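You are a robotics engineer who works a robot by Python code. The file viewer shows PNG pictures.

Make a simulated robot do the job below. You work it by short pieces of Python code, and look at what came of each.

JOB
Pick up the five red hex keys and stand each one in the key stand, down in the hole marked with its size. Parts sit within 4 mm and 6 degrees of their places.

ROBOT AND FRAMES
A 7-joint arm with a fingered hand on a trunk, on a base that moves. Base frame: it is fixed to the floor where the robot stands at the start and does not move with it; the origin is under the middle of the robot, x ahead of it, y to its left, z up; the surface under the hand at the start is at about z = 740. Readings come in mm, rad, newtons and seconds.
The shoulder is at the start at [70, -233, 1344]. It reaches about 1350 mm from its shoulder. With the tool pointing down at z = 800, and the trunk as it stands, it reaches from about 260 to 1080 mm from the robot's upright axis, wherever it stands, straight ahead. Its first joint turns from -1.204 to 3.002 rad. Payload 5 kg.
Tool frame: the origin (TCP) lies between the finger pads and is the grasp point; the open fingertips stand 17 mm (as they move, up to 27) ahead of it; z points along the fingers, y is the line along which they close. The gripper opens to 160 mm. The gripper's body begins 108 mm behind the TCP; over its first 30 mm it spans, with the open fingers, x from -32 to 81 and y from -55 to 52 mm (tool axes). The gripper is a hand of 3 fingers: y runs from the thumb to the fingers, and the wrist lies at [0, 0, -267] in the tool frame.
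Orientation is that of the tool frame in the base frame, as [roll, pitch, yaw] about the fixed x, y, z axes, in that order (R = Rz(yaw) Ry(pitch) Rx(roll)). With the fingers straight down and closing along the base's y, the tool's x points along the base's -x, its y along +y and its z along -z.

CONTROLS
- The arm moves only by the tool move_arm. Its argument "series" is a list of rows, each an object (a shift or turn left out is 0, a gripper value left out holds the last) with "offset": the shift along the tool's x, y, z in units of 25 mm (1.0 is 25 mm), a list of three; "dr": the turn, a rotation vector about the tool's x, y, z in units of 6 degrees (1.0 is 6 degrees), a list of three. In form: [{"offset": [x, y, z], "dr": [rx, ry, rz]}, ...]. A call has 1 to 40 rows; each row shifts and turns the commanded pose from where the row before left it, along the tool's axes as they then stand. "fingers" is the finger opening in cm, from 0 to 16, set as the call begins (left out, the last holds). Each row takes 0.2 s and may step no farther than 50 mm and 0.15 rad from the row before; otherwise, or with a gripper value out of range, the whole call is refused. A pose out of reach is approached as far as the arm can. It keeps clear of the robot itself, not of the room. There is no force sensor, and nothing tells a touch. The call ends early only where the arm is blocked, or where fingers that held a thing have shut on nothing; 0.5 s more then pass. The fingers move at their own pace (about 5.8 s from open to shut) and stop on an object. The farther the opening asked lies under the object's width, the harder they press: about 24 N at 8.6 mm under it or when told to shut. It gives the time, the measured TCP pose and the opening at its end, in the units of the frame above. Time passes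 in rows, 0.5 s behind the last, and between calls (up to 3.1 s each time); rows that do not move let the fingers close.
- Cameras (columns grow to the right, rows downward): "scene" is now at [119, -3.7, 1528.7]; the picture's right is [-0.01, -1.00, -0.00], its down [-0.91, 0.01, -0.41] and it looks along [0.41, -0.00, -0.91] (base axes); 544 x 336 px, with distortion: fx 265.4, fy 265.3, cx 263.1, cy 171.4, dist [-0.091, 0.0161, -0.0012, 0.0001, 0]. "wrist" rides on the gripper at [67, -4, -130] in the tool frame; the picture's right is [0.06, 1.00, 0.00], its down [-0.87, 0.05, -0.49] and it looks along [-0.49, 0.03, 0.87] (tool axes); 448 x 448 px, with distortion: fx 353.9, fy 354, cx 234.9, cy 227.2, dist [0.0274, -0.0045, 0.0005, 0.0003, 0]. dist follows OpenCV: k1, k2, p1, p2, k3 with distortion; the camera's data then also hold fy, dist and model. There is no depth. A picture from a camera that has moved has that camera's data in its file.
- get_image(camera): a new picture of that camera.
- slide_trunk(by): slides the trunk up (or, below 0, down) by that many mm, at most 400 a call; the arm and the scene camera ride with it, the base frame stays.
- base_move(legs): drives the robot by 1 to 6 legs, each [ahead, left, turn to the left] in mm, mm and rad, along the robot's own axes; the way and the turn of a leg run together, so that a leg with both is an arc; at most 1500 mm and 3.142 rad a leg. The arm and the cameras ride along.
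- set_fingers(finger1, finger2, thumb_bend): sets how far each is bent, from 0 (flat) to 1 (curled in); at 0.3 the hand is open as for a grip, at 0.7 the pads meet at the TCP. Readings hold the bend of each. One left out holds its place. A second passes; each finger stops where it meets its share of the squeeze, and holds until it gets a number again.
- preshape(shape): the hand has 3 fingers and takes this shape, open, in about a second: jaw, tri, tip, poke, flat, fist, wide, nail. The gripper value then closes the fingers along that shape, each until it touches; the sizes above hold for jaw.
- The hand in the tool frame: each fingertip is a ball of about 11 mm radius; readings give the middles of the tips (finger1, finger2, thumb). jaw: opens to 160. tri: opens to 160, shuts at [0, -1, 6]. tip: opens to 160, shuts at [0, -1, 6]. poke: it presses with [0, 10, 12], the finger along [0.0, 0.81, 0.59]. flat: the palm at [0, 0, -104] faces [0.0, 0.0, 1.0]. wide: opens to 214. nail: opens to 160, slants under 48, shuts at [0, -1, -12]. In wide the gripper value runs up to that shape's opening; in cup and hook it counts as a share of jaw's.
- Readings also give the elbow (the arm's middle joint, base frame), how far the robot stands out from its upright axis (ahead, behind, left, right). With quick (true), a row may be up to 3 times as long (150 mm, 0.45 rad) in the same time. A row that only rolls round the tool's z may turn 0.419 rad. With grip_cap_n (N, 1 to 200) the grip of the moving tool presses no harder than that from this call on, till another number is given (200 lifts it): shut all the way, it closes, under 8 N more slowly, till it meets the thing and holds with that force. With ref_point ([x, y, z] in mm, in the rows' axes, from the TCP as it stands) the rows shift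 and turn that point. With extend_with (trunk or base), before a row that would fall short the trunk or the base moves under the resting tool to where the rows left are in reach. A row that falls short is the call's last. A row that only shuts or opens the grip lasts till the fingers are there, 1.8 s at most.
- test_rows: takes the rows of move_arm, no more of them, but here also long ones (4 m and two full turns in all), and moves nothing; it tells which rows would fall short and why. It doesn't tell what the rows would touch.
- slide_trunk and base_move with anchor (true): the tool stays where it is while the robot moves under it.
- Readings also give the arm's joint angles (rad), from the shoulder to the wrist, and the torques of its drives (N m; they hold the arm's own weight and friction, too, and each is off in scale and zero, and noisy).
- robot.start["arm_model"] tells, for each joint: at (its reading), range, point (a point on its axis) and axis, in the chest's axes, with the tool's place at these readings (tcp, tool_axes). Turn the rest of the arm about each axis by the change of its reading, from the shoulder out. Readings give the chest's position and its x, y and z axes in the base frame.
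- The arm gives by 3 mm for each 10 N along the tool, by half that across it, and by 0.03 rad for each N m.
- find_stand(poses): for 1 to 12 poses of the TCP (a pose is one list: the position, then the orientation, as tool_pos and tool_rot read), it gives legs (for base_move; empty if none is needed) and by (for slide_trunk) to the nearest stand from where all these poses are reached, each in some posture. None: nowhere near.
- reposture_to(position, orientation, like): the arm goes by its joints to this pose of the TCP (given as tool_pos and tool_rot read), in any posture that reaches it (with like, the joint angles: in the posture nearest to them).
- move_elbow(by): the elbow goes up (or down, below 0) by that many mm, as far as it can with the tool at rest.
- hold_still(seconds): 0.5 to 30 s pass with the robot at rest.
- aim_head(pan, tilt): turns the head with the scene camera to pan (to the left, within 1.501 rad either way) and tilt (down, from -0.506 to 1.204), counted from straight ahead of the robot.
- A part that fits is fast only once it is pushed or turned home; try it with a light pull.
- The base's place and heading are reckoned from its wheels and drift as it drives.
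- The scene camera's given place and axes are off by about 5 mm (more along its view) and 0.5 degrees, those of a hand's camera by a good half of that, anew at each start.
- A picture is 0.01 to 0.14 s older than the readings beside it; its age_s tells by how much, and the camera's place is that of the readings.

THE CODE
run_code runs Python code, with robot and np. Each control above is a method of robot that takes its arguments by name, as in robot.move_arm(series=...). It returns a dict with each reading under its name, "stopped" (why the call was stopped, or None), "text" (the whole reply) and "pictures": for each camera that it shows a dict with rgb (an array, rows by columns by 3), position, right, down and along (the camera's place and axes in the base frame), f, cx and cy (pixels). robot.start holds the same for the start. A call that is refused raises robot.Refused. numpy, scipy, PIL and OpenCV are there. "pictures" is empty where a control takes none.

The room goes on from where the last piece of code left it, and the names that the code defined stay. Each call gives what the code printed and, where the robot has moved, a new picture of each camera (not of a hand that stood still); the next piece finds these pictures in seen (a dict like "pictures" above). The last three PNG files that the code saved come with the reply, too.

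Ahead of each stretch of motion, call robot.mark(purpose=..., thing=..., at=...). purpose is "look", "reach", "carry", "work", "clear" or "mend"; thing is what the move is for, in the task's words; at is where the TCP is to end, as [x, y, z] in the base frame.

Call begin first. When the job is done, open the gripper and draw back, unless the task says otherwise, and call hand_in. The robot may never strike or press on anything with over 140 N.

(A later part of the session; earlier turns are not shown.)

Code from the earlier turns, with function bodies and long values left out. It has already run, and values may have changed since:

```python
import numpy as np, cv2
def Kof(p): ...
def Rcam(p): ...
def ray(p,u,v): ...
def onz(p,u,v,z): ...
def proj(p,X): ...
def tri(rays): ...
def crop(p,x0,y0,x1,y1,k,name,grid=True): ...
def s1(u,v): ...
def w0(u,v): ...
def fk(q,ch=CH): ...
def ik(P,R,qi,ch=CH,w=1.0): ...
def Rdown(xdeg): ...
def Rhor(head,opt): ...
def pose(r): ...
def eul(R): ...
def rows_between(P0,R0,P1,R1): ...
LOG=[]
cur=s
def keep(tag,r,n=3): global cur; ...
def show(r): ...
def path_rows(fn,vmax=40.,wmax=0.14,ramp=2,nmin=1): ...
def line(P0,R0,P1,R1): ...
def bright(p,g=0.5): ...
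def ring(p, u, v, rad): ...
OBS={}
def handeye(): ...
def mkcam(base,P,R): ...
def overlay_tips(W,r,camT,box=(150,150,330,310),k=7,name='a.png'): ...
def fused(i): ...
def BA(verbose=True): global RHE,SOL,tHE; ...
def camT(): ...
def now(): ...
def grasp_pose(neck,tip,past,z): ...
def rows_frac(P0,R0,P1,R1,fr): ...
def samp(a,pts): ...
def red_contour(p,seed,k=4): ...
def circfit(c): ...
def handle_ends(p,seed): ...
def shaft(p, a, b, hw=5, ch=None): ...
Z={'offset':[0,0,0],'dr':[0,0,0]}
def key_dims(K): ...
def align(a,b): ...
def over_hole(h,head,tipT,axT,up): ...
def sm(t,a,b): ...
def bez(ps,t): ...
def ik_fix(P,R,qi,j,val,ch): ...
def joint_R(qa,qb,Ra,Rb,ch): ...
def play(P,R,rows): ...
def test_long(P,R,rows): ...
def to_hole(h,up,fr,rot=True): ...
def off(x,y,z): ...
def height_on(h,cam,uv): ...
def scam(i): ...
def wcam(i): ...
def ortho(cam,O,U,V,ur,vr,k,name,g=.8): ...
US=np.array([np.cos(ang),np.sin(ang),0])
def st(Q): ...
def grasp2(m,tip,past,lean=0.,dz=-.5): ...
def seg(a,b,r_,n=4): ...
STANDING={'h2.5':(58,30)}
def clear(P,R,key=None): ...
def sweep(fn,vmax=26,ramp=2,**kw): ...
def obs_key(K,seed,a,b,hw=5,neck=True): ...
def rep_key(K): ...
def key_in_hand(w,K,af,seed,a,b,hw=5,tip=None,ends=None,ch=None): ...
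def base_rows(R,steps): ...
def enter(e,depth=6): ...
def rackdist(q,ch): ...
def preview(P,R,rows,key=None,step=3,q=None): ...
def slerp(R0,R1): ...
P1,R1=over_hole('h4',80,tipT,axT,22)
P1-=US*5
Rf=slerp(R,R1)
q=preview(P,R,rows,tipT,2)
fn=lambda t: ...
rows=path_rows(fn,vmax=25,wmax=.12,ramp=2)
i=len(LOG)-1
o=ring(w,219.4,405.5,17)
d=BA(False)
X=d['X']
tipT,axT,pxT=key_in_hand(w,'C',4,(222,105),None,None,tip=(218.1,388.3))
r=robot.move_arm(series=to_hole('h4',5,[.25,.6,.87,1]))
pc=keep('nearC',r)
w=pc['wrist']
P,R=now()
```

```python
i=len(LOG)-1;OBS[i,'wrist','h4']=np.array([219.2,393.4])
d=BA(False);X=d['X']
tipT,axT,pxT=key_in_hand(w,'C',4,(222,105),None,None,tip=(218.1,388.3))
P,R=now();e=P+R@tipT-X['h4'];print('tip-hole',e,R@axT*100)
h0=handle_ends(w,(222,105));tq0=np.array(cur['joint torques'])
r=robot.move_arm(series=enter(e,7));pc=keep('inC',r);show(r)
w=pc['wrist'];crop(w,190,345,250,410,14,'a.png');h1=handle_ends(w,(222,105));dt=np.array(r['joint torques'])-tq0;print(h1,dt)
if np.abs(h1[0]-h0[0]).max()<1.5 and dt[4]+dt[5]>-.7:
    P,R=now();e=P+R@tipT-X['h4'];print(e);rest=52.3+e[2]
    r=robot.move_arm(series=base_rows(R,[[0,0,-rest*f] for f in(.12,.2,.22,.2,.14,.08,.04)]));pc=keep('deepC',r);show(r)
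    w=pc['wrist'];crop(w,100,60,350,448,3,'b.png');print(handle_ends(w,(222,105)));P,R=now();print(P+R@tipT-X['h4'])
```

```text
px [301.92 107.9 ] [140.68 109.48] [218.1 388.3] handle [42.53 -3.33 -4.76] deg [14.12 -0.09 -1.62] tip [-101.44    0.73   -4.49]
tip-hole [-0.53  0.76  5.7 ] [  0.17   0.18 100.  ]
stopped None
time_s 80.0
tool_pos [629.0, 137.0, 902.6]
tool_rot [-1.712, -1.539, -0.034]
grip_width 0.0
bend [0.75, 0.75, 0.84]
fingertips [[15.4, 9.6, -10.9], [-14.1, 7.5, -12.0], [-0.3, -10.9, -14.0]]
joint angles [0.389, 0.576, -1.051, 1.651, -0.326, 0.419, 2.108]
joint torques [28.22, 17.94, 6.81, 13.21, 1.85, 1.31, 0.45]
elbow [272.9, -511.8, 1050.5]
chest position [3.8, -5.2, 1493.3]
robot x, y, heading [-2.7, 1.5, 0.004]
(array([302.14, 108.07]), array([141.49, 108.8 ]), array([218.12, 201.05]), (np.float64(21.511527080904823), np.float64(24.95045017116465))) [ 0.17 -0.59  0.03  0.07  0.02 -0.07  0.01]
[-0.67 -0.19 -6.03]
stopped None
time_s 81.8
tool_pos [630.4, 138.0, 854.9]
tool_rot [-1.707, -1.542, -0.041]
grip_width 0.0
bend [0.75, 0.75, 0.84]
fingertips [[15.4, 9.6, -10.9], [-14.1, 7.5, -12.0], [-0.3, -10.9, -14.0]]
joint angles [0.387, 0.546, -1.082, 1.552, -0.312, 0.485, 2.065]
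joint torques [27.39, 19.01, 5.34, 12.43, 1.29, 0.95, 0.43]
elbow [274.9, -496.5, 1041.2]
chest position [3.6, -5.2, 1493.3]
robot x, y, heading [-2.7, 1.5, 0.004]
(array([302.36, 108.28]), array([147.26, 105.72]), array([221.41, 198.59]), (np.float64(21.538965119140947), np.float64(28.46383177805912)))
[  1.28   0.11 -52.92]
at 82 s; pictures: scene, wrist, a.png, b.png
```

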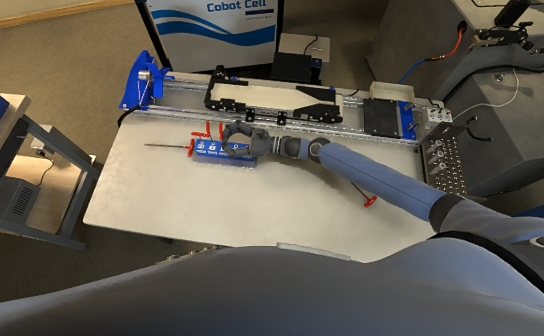

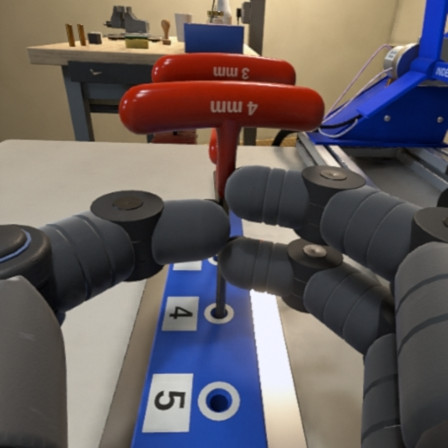

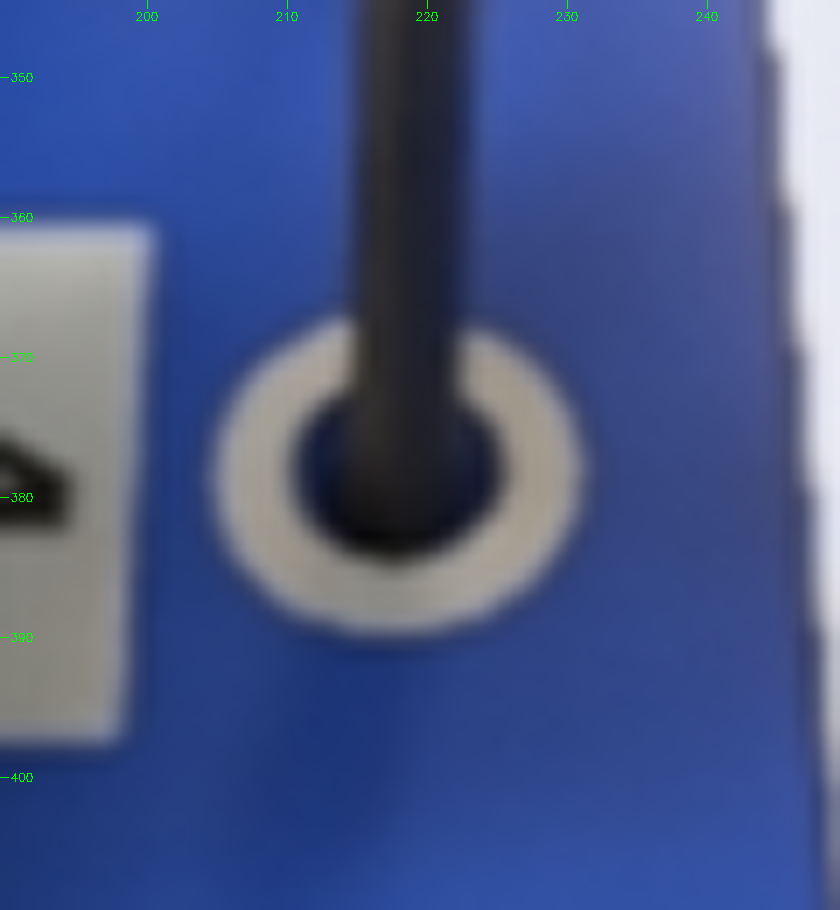

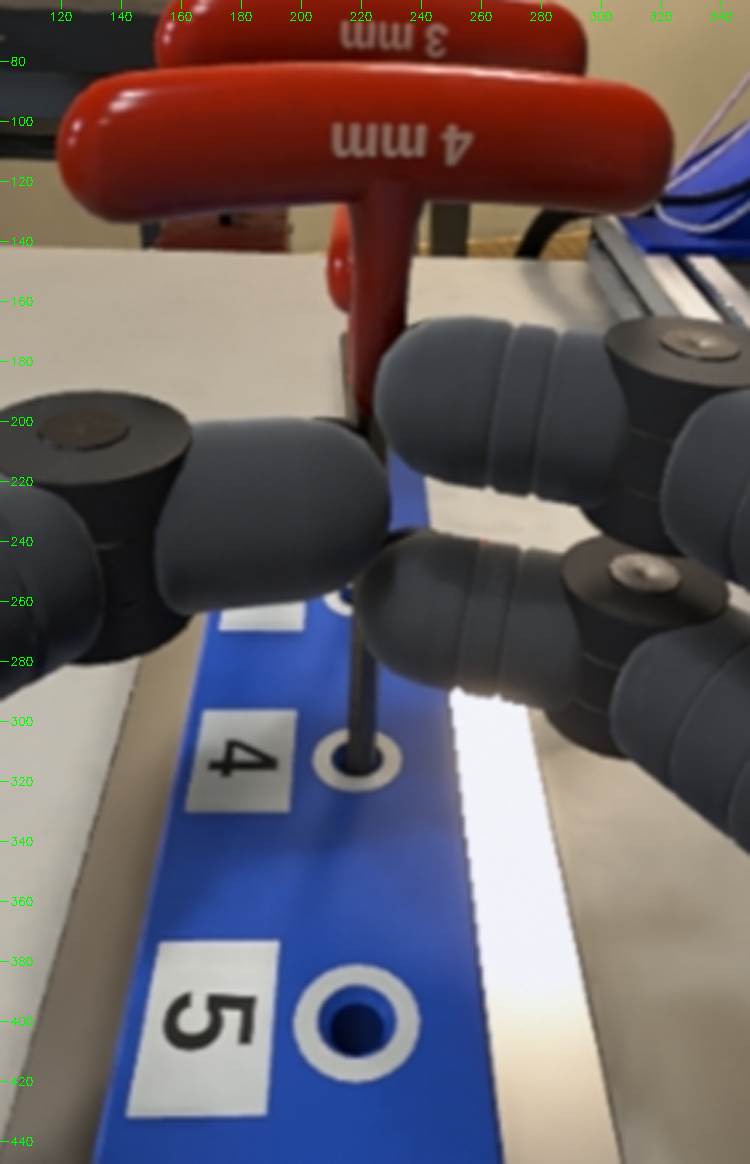

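```python
i=len(LOG)-1;o=ring(w,218.3,400,26);print(o);OBS[i,'wrist','h5']=o[0];OBS[i,'wrist','h4']=np.array([218.6,312.6])
P,R=now();Pb=P-R[:,2]*35+[0,0,6]
robot.mark(purpose='clear',thing='4 mm red hex key',at=[float(v) for v in Pb])
r=robot.move_arm(series=[Z,off(0,0,-5),off(0,0,-10),off(2,0,-12),off(4,0,-8)],fingers=2.0);pc=keep('outC',r);show(r)
w=pc['wrist'];crop(w,100,40,350,448,3,'a.png')
d=BA(False);X=d['X'];STANDING['h4']=(93,36)
mD=(X['De1']+X['De2'])/2
Pg,Rg=grasp2(mD,X['Dt'],64,3,dz=.5);Ph=Pg-Rg[:,2]*80;print(Pg)
P,R=now();Rf=slerp(R,Rg)
fn=lambda t:(bez([P,P+[-5,-60,70],Ph+[60,150,90],Ph],t),Rf(sm(t,.0,.95)*.3+.7*np.clip((t-.02)/.93,0,1)))
rows=path_rows(fn,vmax=38,wmax=.147,ramp=2);print(len(rows))
preview(P,R,rows,step=2);print(test_long(P,R,rows+[rows_between(Ph,Rg,Pg,Rg)]))
```

```text
(array([218.46, 400.04]), array([218.37, 400.64]), array([23.84, 25.85]), array([38.97, 41.85]))
stopped None
time_s 84.3
tool_pos [623.6, 102.1, 862.0]
tool_rot [-1.769, -1.539, 0.02]
grip_width 18.4
bend [0.7, 0.7, 0.56]
fingertips [[14.9, 21.3, -10.6], [-15.7, 21.6, -12.7], [0.6, -22.7, -13.2]]
joint angles [0.37, 0.6, -1.059, 1.59, -0.321, 0.503, 2.072]
joint torques [27.2, 19.5, 6.05, 12.04, 1.44, 1.45, 0.5]
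elbow [263.3, -521.1, 1046.2]
chest position [3.6, -5.5, 1493.2]
robot x, y, heading [-2.7, 1.5, 0.004]
[ 466.1  -369.12  740.5 ]
21
1 [623.  96. 869.] [ 0.39  0.61 -1.06  1.59 -0.34  0.52  2.07] 0 elb [ 265. -531. 1057.] rack 122 {'table': 83, 'stand': 35, 'conv': 62, 'keys': 10}
3 [617.  68. 886.] [ 0.52  0.67 -1.15  1.6  -0.46  0.58  1.93] 0 elb [ 311. -560. 1103.] rack 139 {'table': 110, 'stand': 56, 'conv': 61, 'keys': 28}
5 [607.  28. 898.] [ 0.69  0.73 -1.28  1.6  -0.61  0.63  1.73] 0 elb [ 357. -584. 1160.] rack 178 {'table': 132, 'stand': 73, 'conv': 71, 'keys': 64}
7 [594. -16. 903.] [ 0.85  0.77 -1.4   1.62 -0.76  0.64  1.5 ] 0 elb [ 394. -600. 1215.] rack 220 {'table': 135, 'stand': 92, 'conv': 89, 'keys': 101}
9 [579. -63. 904.] [ 0.99  0.8  -1.52  1.65 -0.9   0.59  1.27] 0 elb [ 419. -612. 1265.] rack 260 {'table': 135, 'stand': 120, 'conv': 104, 'keys': 137}
11 [ 563. -112.  901.] [ 1.1   0.83 -1.61  1.71 -1.01  0.49  1.06] 0 elb [ 430. -624. 1307.] rack 294 {'table': 134, 'stand': 153, 'conv': 123, 'keys': 177}
13 [ 546. -164.  893.] [ 1.18  0.86 -1.69  1.8  -1.09  0.34  0.88] 0 elb [ 429. -639. 1340.] rack 319 {'table': 132, 'stand': 185, 'conv': 137, 'keys': 223}
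15 [ 526. -219.  881.] [ 1.23  0.92 -1.75  1.9  -1.13  0.14  0.7 ] 0 elb [ 415. -659. 1363.] rack 332 {'table': 126, 'stand': 223, 'conv': 146, 'keys': 272}
17 [ 505. -278.  864.] [ 1.25  0.98 -1.81  2.01 -1.14 -0.1   0.53] 0 elb [ 388. -684. 1376.] rack 328 {'table': 117, 'stand': 273, 'conv': 150, 'keys': 329}
19 [ 481. -341.  837.] [ 1.22  1.08 -1.88  2.1  -1.08 -0.37  0.3 ] 0 elb [ 343. -714. 1380.] rack 299 {'table': 94, 'stand': 332, 'conv': 160, 'keys': 399}
21 [ 469. -372.  820.] [ 1.19  1.13 -1.9   2.09 -1.03 -0.41  0.2 ] 0 elb [ 316. -728. 1381.] rack 271 {'table': 78, 'stand': 362, 'conv': 165, 'keys': 434}
every row is in reach
at 84 s; pictures: scene, wrist, a.png
```

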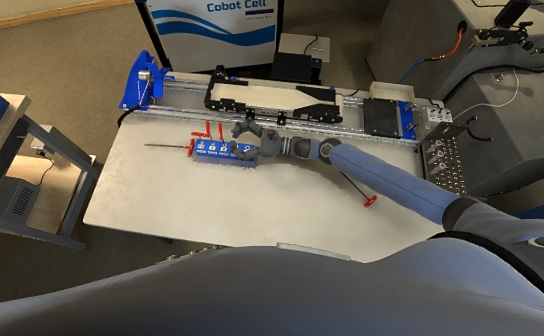

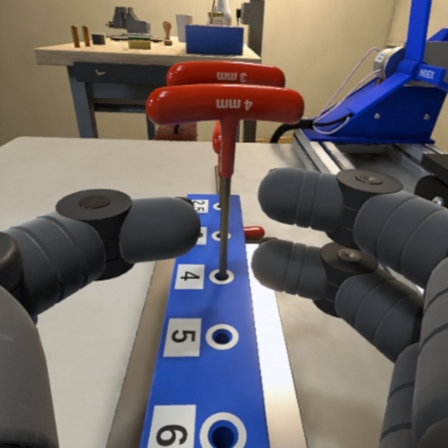

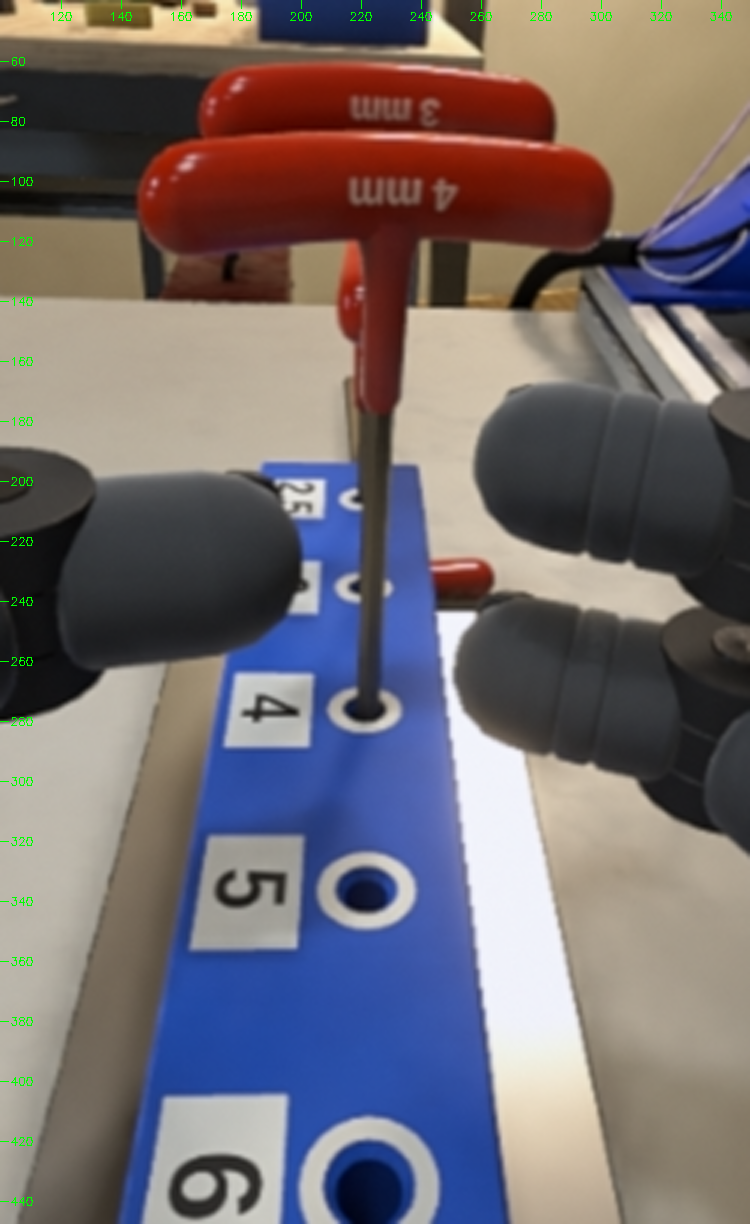

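```python
i=len(LOG)-1;o=ring(w,221.7,336,20);OBS[i,'wrist','h5']=o[0];OBS[i,'wrist','h4']=np.array([221.0,276.2])
robot.mark(purpose='reach',thing='5 mm red hex key',at=[float(v) for v in Pg])
r=sweep(fn,vmax=38);pc=keep('hoverD',r);show(r)
w=pc['wrist'];crop(w,120,0,350,340,3.5,'a.png')
```

```text
rows 21 0.147
stopped None
time_s 89.0
tool_pos [470.1, -372.9, 816.5]
tool_rot [3.09, 0.006, -2.481]
grip_width 18.4
bend [0.7, 0.7, 0.56]
fingertips [[14.9, 21.3, -10.6], [-15.7, 21.6, -12.7], [0.6, -22.7, -13.2]]
joint angles [1.208, 1.131, -1.922, 2.1, -1.014, -0.417, 0.199]
joint torques [27.71, 19.58, 7.03, 5.01, 0.08, -0.05, 0.53]
elbow [316.8, -728.1, 1383.3]
chest position [4.2, -8.5, 1493.8]
robot x, y, heading [-2.7, 1.5, 0.004]
at 89 s; pictures: scene, wrist, a.png
```

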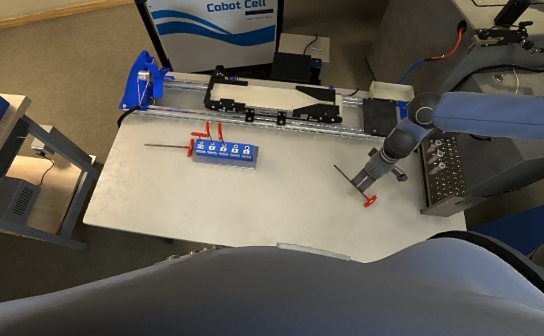

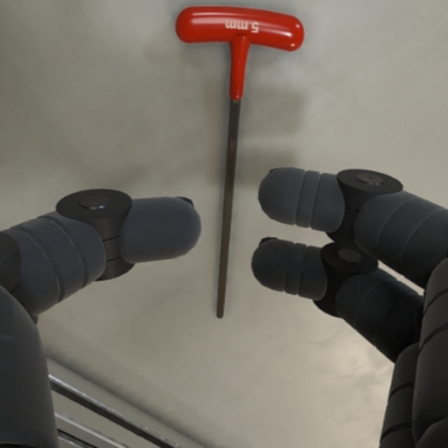

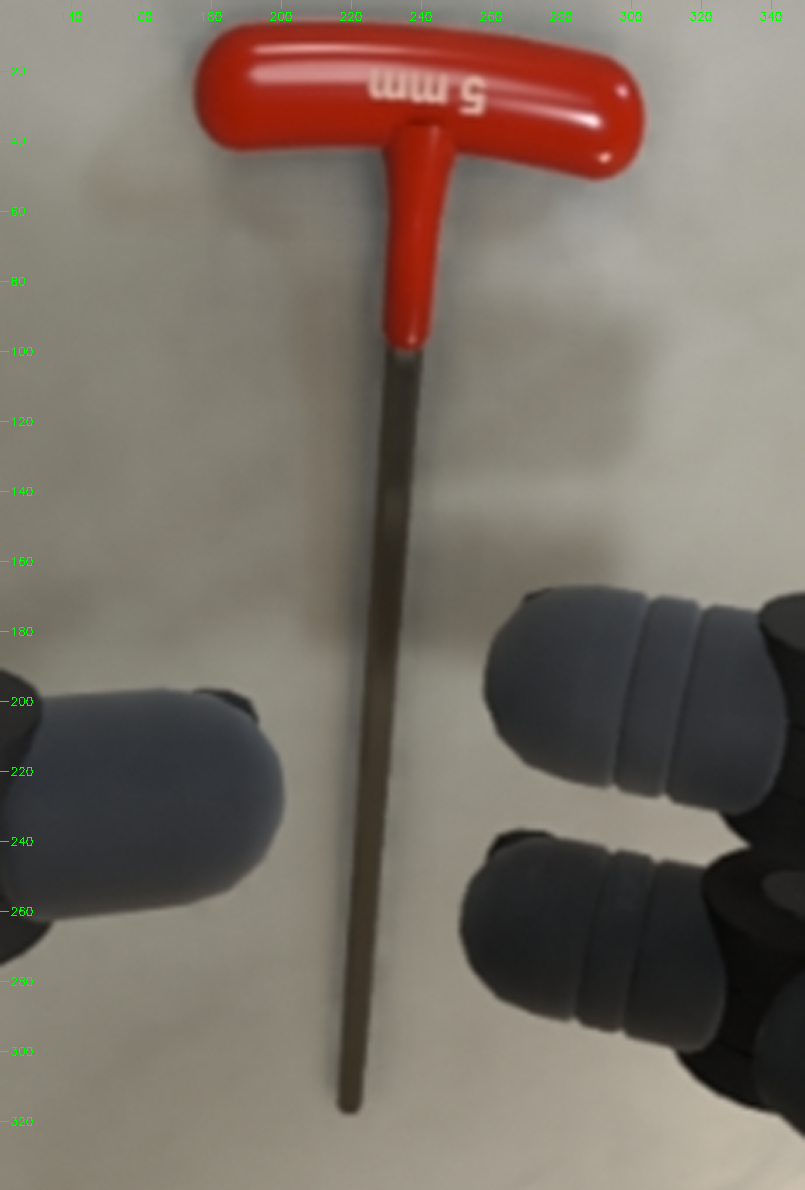

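```python
obs_key('D',(240,18),(235,110),(219.2,318),hw=7,neck=False)
d=BA();X=d['X'];rep_key('D')
mD=(X['De1']+X['De2'])/2
Pg,Rg=grasp2(mD,X['Dt'],62,3,dz=.6);print(Pg)
P,R=now()
r=robot.move_arm(series=rows_frac(P,R,Pg,Rg,[.12,.34,.56,.74,.86,.93,.975,1]),fingers=1.5);pc=keep('downD',r);show(r);print(now()[0])
crop(bright(pc['wrist'],.7),100,0,360,448,2.6,'a.png')
```

```text
(array([285.54,  33.06]), array([193.8 ,  25.15]), array([235.25,  99.54]), (np.float64(18.347575418775232), np.float64(18.786758298424967))) (array([219.25, 317.7 ]), array([234.24, 109.94]), np.float64(7.099999999999975))
res 0 wrist Ct [-0.96  0.52]
res 0 wrist Ae2 [-0.72  0.65]
res 2 wrist Bt [0.65 0.16]
res 2 wrist Ae2 [0.85 0.56]
res 14 wrist Be1 [0.62 0.18]
chi2 77.05421811148344 148
he [ 0.21  1.52  1.28 -4.84 -1.07 -6.21] [0.38 0.25 0.33 1.02 1.18 1.17]
scene [ 3.26 -1.37 -2.21 -4.21  1.17  3.29]
stand [626.48 132.79 806.91   1.43  43.94 739.97] [0.23 0.3  0.41 0.   0.07 0.47] 81.9742834669877
e1 [ 402.58 -391.38  745.44] [65.43 23.89 72.68]
e2 [ 430.25 -427.52  746.43] [ 65.76 -21.51  69.36]
t [ 569.99 -291.49  744.54] [-128.03   -0.08   73.63]
tcp [ 470.8  -373.28  817.23] dims (np.float64(45.52106592170863), np.float64(193.6517228954254))
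[ 464.48 -370.24  740.57]
stopped None
time_s 91.1
tool_pos [463.7, -369.1, 740.2]
tool_rot [3.088, 0.003, -2.481]
grip_width 14.2
bend [0.71, 0.72, 0.57]
fingertips [[14.6, 18.8, -11.4], [-15.1, 18.1, -11.7], [0.1, -19.5, -13.3]]
joint angles [1.115, 1.066, -1.963, 1.986, -0.881, -0.449, 0.122]
joint torques [28.06, 22.23, 5.92, 5.23, 0.11, -0.03, 0.42]
elbow [334.3, -709.3, 1346.3]
chest position [5.3, -7.8, 1492.7]
robot x, y, heading [-2.7, 1.5, 0.004]
[ 463.75 -369.88  740.51]
at 91 s; pictures: scene, wrist, a.png
```

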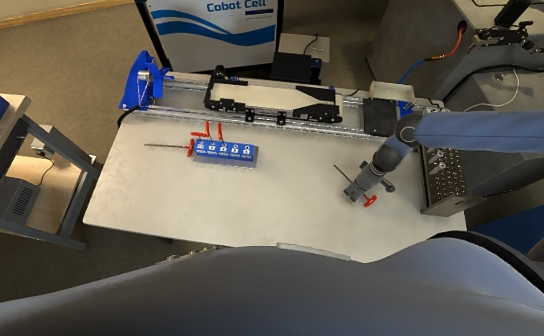

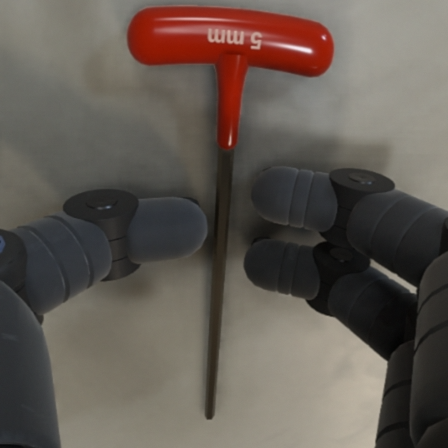

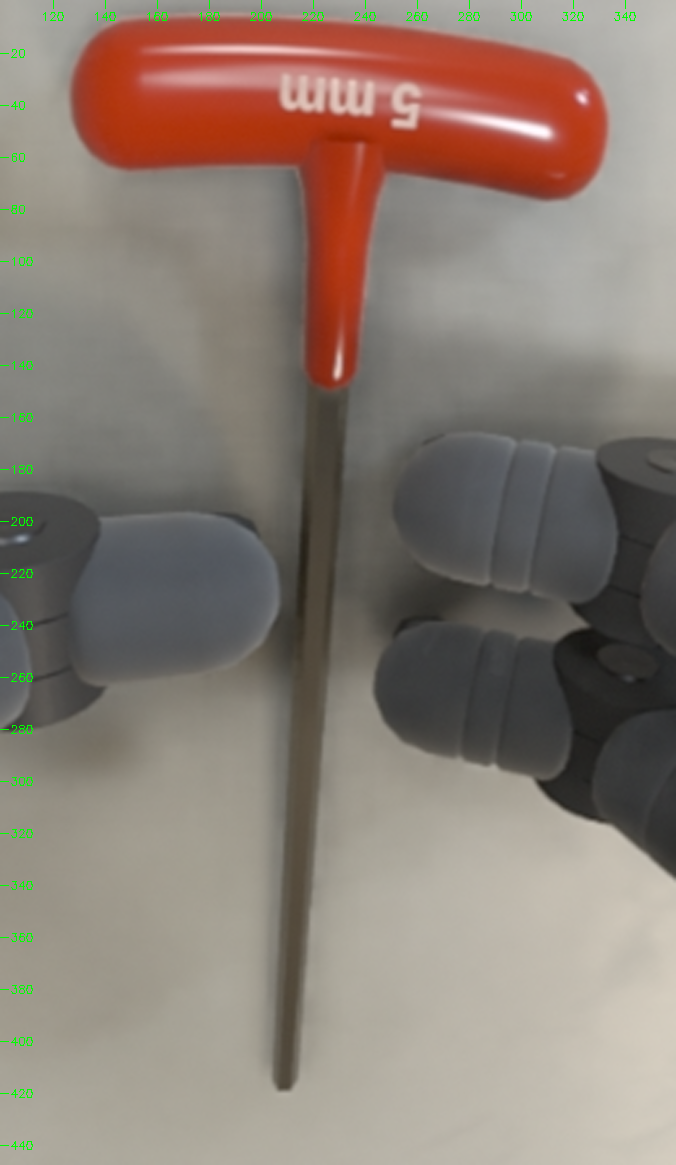

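```python
obs_key('D',(230,28),(217,300),(209,419),hw=8,neck=False)
d=BA(False);X=d['X'];rep_key('D')
P,R=now();gap=P[2]-d['table'];print('gap',gap)
mD=(X['De1']+X['De2'])/2
dz=float(np.clip(gap+.9,0,2.5));dy=float(np.clip((R.T@(mD+(X['Dt']-mD)*.32-P))[1]+1.5,-2,2));print(dy,dz)
r=robot.move_arm(series=[off(0,dy,dz),Z,Z],fingers=0,grip_cap_n=5);pc=keep('shutD',r);show(r)
crop(bright(pc['wrist'],.7),100,0,360,448,2.6,'a.png')
robot.mark(purpose='carry',thing='5 mm red hex key',at=[623,94,887])
r=robot.move_arm(series=[off(0,0,-4),off(0,0,-8),off(0,0,-8)],grip_cap_n=9);pc=keep('liftD',r);show(r)
crop(bright(pc['wrist'],.7),100,0,360,448,2.6,'b.png')
```

```text
(array([305.32,  48.51]), array([156.5 ,  36.37]), array([226.12, 149.43]), (np.float64(28.521318008862618), np.float64(29.92420042619675))) (array([208.8 , 419.19]), array([216.2 , 299.95]), np.float64(10.099999999999964))
e1 [ 402.35 -391.68  745.51] [62.2  20.53 -4.31]
e2 [ 430.22 -427.99  746.55] [ 62.47 -25.13  -7.79]
t [ 569.99 -291.59  744.64] [-131.58   -3.36   -4.2 ]
tcp [ 463.91 -369.5   740.28] dims (np.float64(45.78788565468084), np.float64(193.92592402920457))
gap 0.2552675579285051
-1.141236982466777 1.155267557928505
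stopped None
time_s 92.1
tool_pos [465.1, -371.4, 741.2]
tool_rot [3.088, 0.003, -2.481]
grip_width 0.0
bend [0.74, 0.75, 0.84]
fingertips [[15.3, 9.7, -11.6], [-15.6, 9.2, -11.8], [-0.4, -12.4, -12.7]]
joint angles [1.114, 1.066, -1.963, 1.983, -0.88, -0.447, 0.119]
joint torques [27.11, 21.77, 5.08, 4.74, 0.03, 0.04, 0.39]
elbow [334.3, -709.3, 1346.3]
chest position [5.3, -7.7, 1492.8]
robot x, y, heading [-2.7, 1.5, 0.004]
stopped None
time_s 93.2
tool_pos [465.6, -372.1, 760.0]
tool_rot [3.088, 0.004, -2.481]
grip_width 0.0
bend [0.75, 0.75, 0.85]
fingertips [[14.3, 8.8, -12.1], [-15.5, 7.3, -12.4], [0.1, -10.5, -13.0]]
joint angles [1.134, 1.086, -1.95, 2.014, -0.913, -0.443, 0.138]
joint torques [27.76, 21.58, 6.09, 4.98, -0.05, 0.16, 0.48]
elbow [326.8, -714.9, 1359.1]
chest position [5.3, -7.9, 1492.7]
robot x, y, heading [-2.7, 1.5, 0.004]
at 93 s; pictures: scene, wrist, a.png, b.png
```

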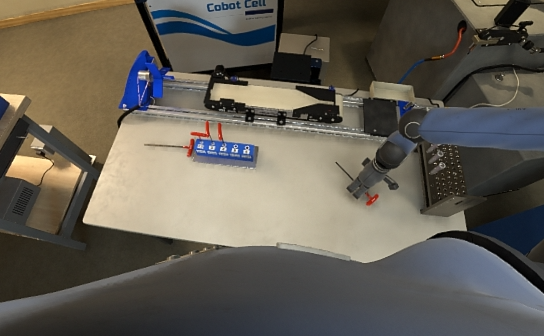

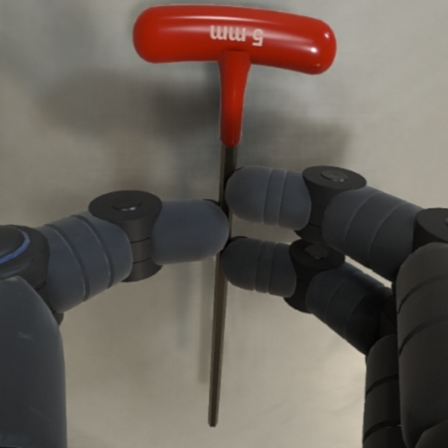

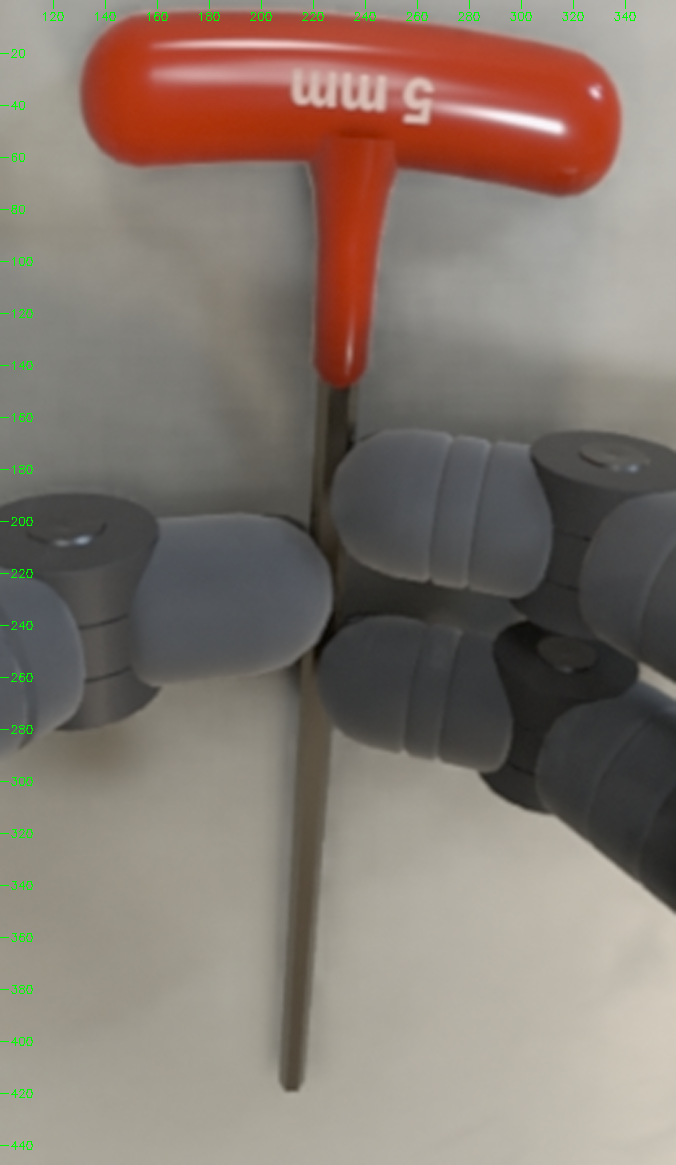

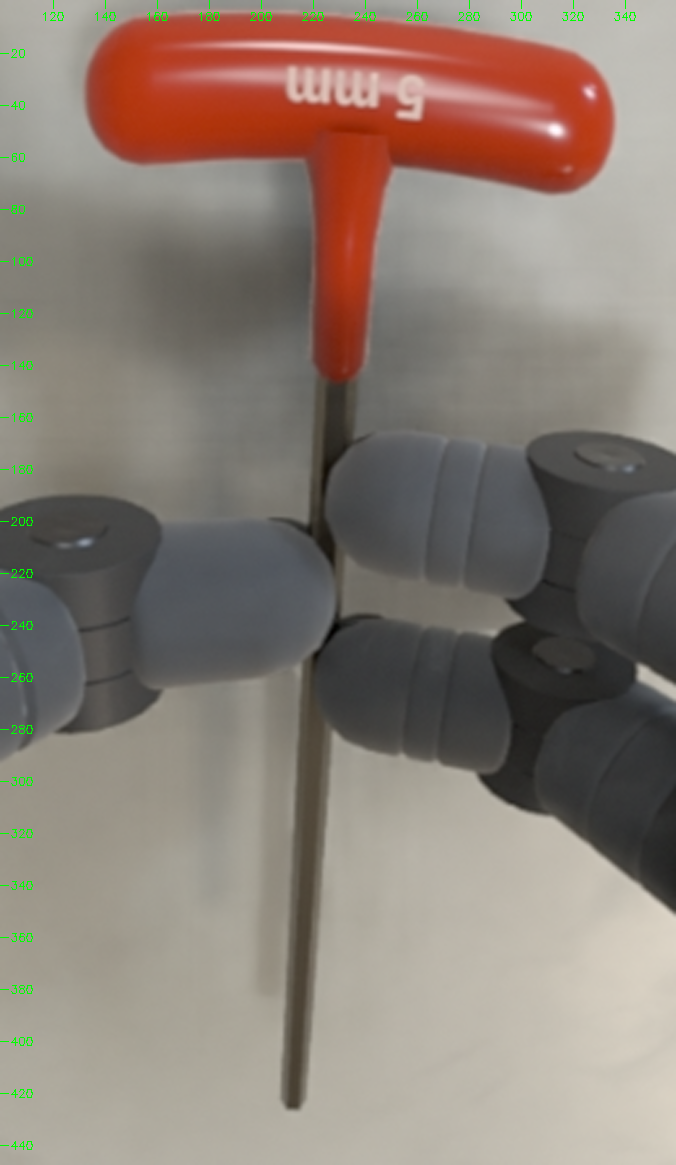

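```python
key_in_hand(LOG[-2][2]['wrist'],'D',5,(232,28),(220,300),(211.5,419),hw=8)
tipT,axT,pxT=key_in_hand(pc['wrist'],'D',5,(232,28),(220,300),(212,426.5),hw=8)
P,R=now()
for head in(80,74):
    P1,R1=over_hole('h5',head,tipT,axT,18);P1-=US*7
    Rf=slerp(R,R1)
    fn=lambda t:(bez([P,P+[0,20,170],P1+[-50,-150,50],P1],t),Rf(sm(t,.1,.99)*.5+.5*np.clip((t-.12)/.87,0,1)))
    rows=path_rows(fn,vmax=30,wmax=.125,ramp=2);print(len(rows),P1)
    q=preview(P,R,rows,tipT,3)
    preview(P1,R1,[off(-23,0,0)]*3+[off(0,0,-18)]*2,None,2,q)
    print(test_long(P,R,rows+[rows_between(P1,R1,P1-[0,0,80],R1)]))
```

```text
px [310.14  46.53] [160.56  34.77] [211.42 419.4 ] handle [62.97 -1.02 -6.77] deg [4.18 1.22 0.19] tip [-130.92   -1.81   -2.67]
px [307.83  46.03] [161.39  34.65] [212.09 426.36] handle [62.95 -1.29 -3.97] deg [ 3.61 -0.8   0.01] tip [-130.96   -1.23   -6.66]
26 [621.47  86.91 955.93]
1 [ 466. -370.  770.] [ 1.14  1.08 -1.94  2.02 -0.92 -0.43  0.15] 0 elb [ 330. -719. 1359.] rack 229 {'hand': {'table': 27, 'stand': 355, 'conv': 167, 'keys': 438}, 'key': [32, 314, 134, 407]}
4 [ 474. -339.  840.] [ 1.24  1.08 -1.9   2.09 -1.07 -0.31  0.33] 0 elb [ 345. -717. 1385.] rack 297 {'hand': {'table': 95, 'stand': 333, 'conv': 166, 'keys': 399}, 'key': [98, 291, 123, 368]}
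7 [ 491. -288.  890.] [ 1.28  1.04 -1.82  2.02 -1.13  0.04  0.58] 0 elb [ 369. -704. 1393.] rack 330 {'hand': {'table': 138, 'stand': 295, 'conv': 171, 'keys': 347}, 'key': [129, 270, 99, 339]}
10 [ 510. -235.  922.] [ 1.25  1.   -1.74  1.92 -1.1   0.33  0.8 ] 0 elb [ 383. -692. 1381.] rack 327 {'hand': {'table': 161, 'stand': 263, 'conv': 178, 'keys': 302}, 'key': [136, 246, 87, 312]}
13 [ 529. -180.  945.] [ 1.16  0.98 -1.66  1.84 -1.    0.54  1.05] 0 elb [ 384. -684. 1354.] rack 303 {'hand': {'table': 177, 'stand': 236, 'conv': 171, 'keys': 258}, 'key': [132, 213, 83, 278]}
16 [ 549. -122.  960.] [ 1.02  0.96 -1.54  1.79 -0.82  0.67  1.35] 0 elb [ 369. -678. 1310.] rack 265 {'hand': {'table': 190, 'stand': 204, 'conv': 158, 'keys': 214}, 'key': [122, 169, 88, 230]}
19 [571. -61. 969.] [ 0.83  0.93 -1.39  1.79 -0.59  0.69  1.7 ] 0 elb [ 342. -667. 1251.] rack 221 {'hand': {'table': 201, 'stand': 172, 'conv': 146, 'keys': 167}, 'key': [111, 111, 103, 171]}
22 [594.   7. 970.] [ 0.62  0.85 -1.25  1.79 -0.36  0.59  2.01] 0 elb [ 309. -639. 1178.] rack 177 {'hand': {'table': 195, 'stand': 144, 'conv': 128, 'keys': 105}, 'key': [99, 44, 123, 100]}
25 [619.  78. 959.] [ 0.47  0.73 -1.16  1.78 -0.2   0.45  2.21] 0 elb [ 284. -587. 1107.] rack 138 {'hand': {'table': 166, 'stand': 124, 'conv': 106, 'keys': 41}, 'key': [84, 18, 137, 22]}
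26 [621.  87. 956.] [ 0.47  0.71 -1.16  1.77 -0.19  0.44  2.21] 0 elb [ 285. -579. 1101.] rack 137 {'hand': {'table': 162, 'stand': 121, 'conv': 102, 'keys': 33}, 'key': [81, 15, 137, 13]}
1 [622.  87. 933.] [ 0.46  0.7  -1.17  1.72 -0.18  0.47  2.19] 0 elb [ 285. -572. 1094.] rack 132 {'table': 139, 'stand': 98, 'conv': 86, 'keys': 18}
3 [622.  88. 887.] [ 0.45  0.66 -1.19  1.63 -0.18  0.53  2.15] 0 elb [ 284. -556. 1081.] rack 123 {'table': 93, 'stand': 53, 'conv': 65, 'keys': 13}
5 [615.  52. 886.] [ 0.44  0.71 -1.18  1.65 -0.17  0.57  2.15] 0 elb [ 271. -579. 1093.] rack 118 {'table': 92, 'stand': 52, 'conv': 66, 'keys': 48}
every row is in reach
26 [621.94  86.67 955.93]
1 [ 466. -370.  770.] [ 1.14  1.08 -1.94  2.02 -0.93 -0.43  0.15] 0 elb [ 330. -719. 1359.] rack 230 {'hand': {'table': 27, 'stand': 355, 'conv': 167, 'keys': 438}, 'key': [32, 314, 134, 407]}
4 [ 475. -338.  841.] [ 1.24  1.08 -1.89  2.09 -1.07 -0.3   0.34] 0 elb [ 344. -718. 1386.] rack 297 {'hand': {'table': 97, 'stand': 333, 'conv': 166, 'keys': 398}, 'key': [100, 291, 122, 368]}
7 [ 492. -287.  891.] [ 1.27  1.05 -1.81  2.02 -1.11  0.05  0.58] 0 elb [ 363. -708. 1393.] rack 326 {'hand': {'table': 138, 'stand': 295, 'conv': 171, 'keys': 348}, 'key': [131, 272, 98, 340]}
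10 [ 510. -234.  922.] [ 1.24  1.03 -1.74  1.93 -1.06  0.33  0.81] 0 elb [ 372. -700. 1381.] rack 320 {'hand': {'table': 160, 'stand': 264, 'conv': 179, 'keys': 303}, 'key': [138, 249, 86, 314]}
13 [ 529. -180.  945.] [ 1.14  1.01 -1.65  1.86 -0.94  0.53  1.07] 0 elb [ 369. -694. 1353.] rack 293 {'hand': {'table': 176, 'stand': 238, 'conv': 172, 'keys': 260}, 'key': [133, 217, 82, 281]}
16 [ 549. -122.  960.] [ 0.99  1.   -1.53  1.82 -0.73  0.64  1.39] 0 elb [ 351. -690. 1309.] rack 254 {'hand': {'table': 189, 'stand': 206, 'conv': 160, 'keys': 218}, 'key': [123, 173, 87, 232]}
19 [571. -61. 969.] [ 0.79  0.96 -1.39  1.83 -0.48  0.64  1.74] 0 elb [ 323. -678. 1251.] rack 212 {'hand': {'table': 200, 'stand': 173, 'conv': 151, 'keys': 169}, 'key': [111, 115, 102, 173]}
22 [595.   6. 970.] [ 0.59  0.88 -1.27  1.84 -0.24  0.52  2.04] 0 elb [ 293. -648. 1179.] rack 172 {'hand': {'table': 194, 'stand': 145, 'conv': 134, 'keys': 108}, 'key': [99, 46, 122, 101]}
25 [619.  78. 959.] [ 0.45  0.74 -1.19  1.82 -0.07  0.36  2.22] 0 elb [ 271. -593. 1105.] rack 136 {'hand': {'table': 166, 'stand': 124, 'conv': 110, 'keys': 42}, 'key': [84, 18, 137, 22]}
26 [622.  87. 956.] [ 0.44  0.72 -1.19  1.81 -0.06  0.35  2.22] 0 elb [ 272. -585. 1099.] rack 134 {'hand': {'table': 162, 'stand': 121, 'conv': 106, 'keys': 34}, 'key': [81, 15, 137, 13]}
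1 [622.  87. 933.] [ 0.44  0.71 -1.2   1.77 -0.06  0.38  2.21] 0 elb [ 271. -578. 1092.] rack 129 {'table': 139, 'stand': 98, 'conv': 91, 'keys': 20}
3 [622.  88. 887.] [ 0.42  0.67 -1.22  1.68 -0.04  0.44  2.17] 0 elb [ 269. -561. 1078.] rack 122 {'table': 93, 'stand': 53, 'conv': 70, 'keys': 12}
5 [612.  53. 886.] [ 0.4   0.73 -1.21  1.7  -0.04  0.48  2.18] 0 elb [ 255. -586. 1091.] rack 117 {'table': 92, 'stand': 52, 'conv': 75, 'keys': 46}
every row is in reach
at 93 s; pictures: scene, wrist
```

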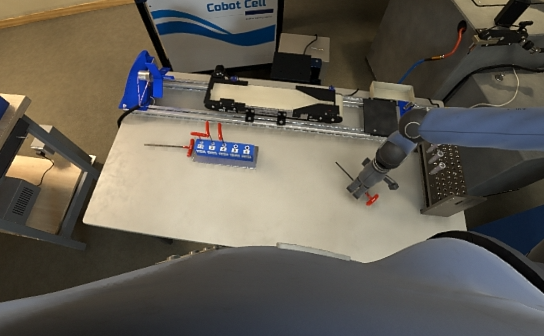

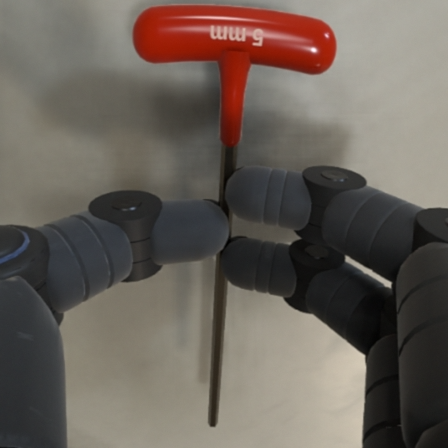

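```python
P1,R1=over_hole('h5',79,tipT,axT,18);P1-=US*7
Rf=slerp(R,R1)
fn=lambda t:(bez([P,P+[0,20,170],P1+[-50,-150,60],P1],t),Rf(sm(t,.1,.99)*.5+.5*np.clip((t-.12)/.87,0,1)))
r=robot.move_arm(series=path_rows(fn,vmax=30,wmax=.125,ramp=2));pc=keep('aboveD',r);show(r)
w=pc['wrist'];crop(w,175,365,255,448,10,'b.png');crop(w,100,0,360,260,4,'a.png')
```

```text
stopped None
time_s 98.8
tool_pos [625.6, 85.8, 952.8]
tool_rot [-0.325, -1.559, -1.44]
grip_width 0.0
bend [0.75, 0.75, 0.85]
fingertips [[14.3, 8.8, -12.1], [-14.3, 8.8, -11.6], [0.1, -10.5, -13.0]]
joint angles [0.483, 0.726, -1.192, 1.78, -0.143, 0.422, 2.227]
joint torques [27.94, 23.24, 8.61, 12.29, 2.22, 1.27, 0.35]
elbow [290.0, -577.8, 1110.1]
chest position [5.7, -5.1, 1491.7]
robot x, y, heading [-2.7, 1.5, 0.004]
at 99 s; pictures: scene, wrist, b.png, a.png
```

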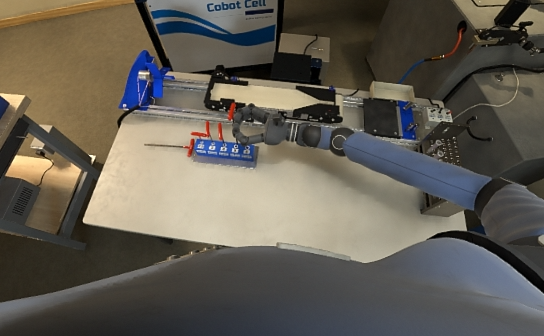

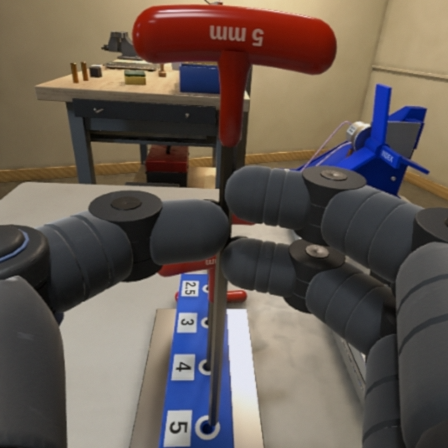

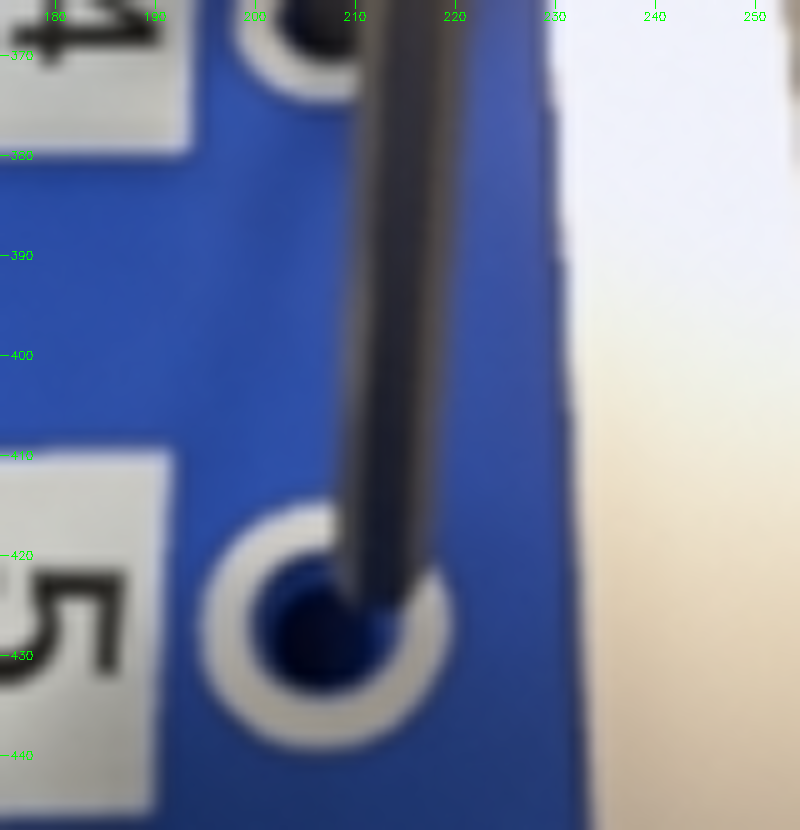

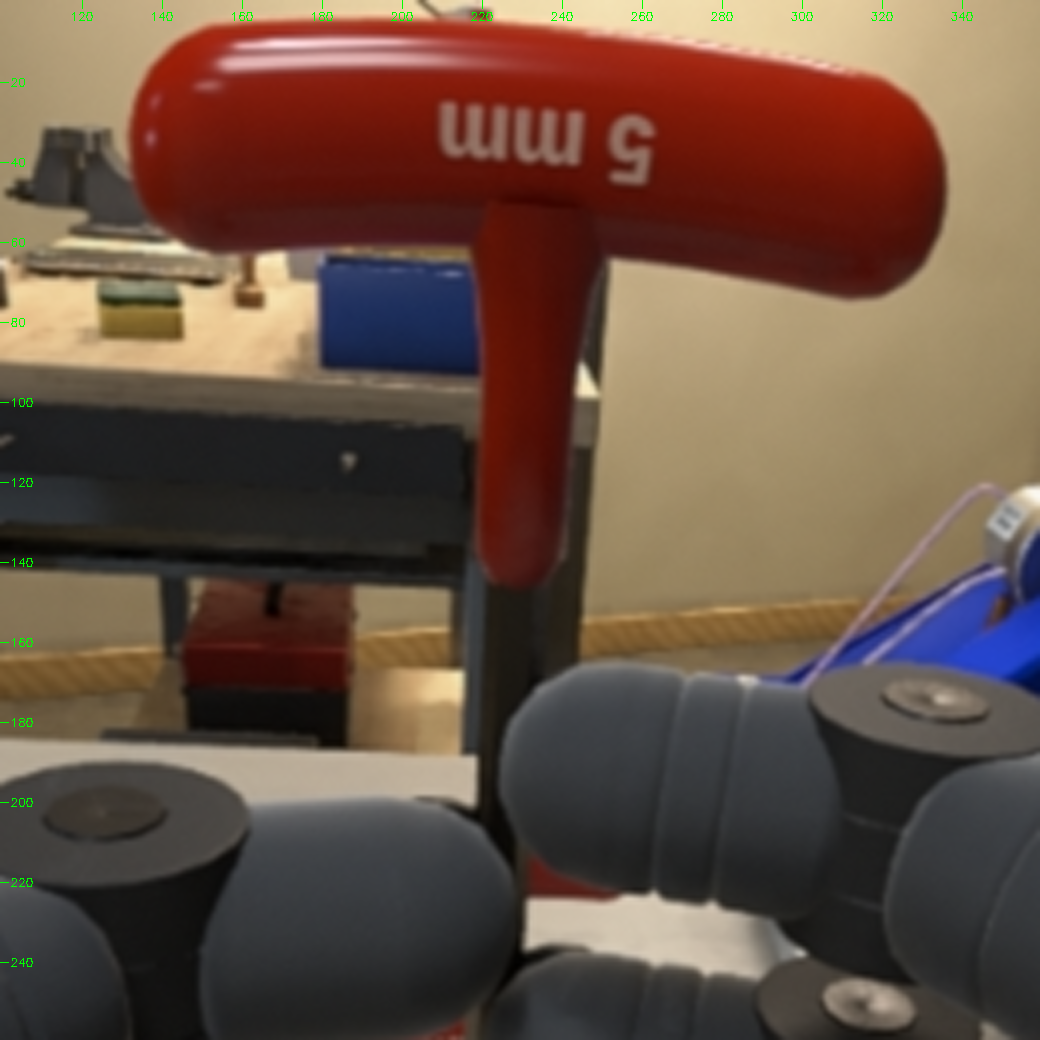

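```python
i=len(LOG)-1;OBS[i,'wrist','h5']=np.array([207.1,426.9])
d=BA(False);X=d['X']
tipT,axT,pxT=key_in_hand(w,'D',5,(232,28),None,None,tip=(212.5,425.5))
P,R=now();print('tip-hole',P+R@tipT-X['h5'],R@axT*100,P-fused(i)[0])
r=robot.move_arm(series=to_hole('h5',5,[.3,.7,1]));pc=keep('nearD',r);show(r)
w=pc['wrist'];crop(w,185,390,245,448,14,'a.png')
P,R=now();print('hole in tool',R.T@(X['h5']-P),proj(camT(),R.T@(X['h5']-P)),'axis',R@axT*100)
```

```text
px [307.54  45.63] [160.15  34.28] [212.5 425.5] handle [63.07 -2.67 -6.81] deg [-11.72   0.23  -0.47] tip [-130.82   -1.02   -6.2 ]
tip-hole [ 1.86 -7.03 15.43] [-0.73 -1.31 99.99] [0.04 0.36 0.22]
move [ -0.91   8.74 -10.52]
stopped None
time_s 99.9
tool_pos [624.0, 96.0, 942.7]
tool_rot [-1.918, -1.559, 0.151]
grip_width 0.0
bend [0.75, 0.75, 0.85]
fingertips [[14.3, 8.8, -12.1], [-14.3, 8.8, -11.6], [0.1, -10.5, -13.0]]
joint angles [0.482, 0.709, -1.197, 1.768, -0.15, 0.407, 2.222]
joint torques [28.81, 22.44, 7.46, 11.75, 2.09, 1.28, 0.48]
elbow [288.6, -572.9, 1100.8]
chest position [5.6, -5.1, 1491.7]
robot x, y, heading [-2.7, 1.5, 0.004]
hole in tool [-135.96   -0.49   -6.64] [[213.23 427.99]] axis [  0.3    0.02 100.  ]
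at 100 s; pictures: scene, wrist, a.png
```

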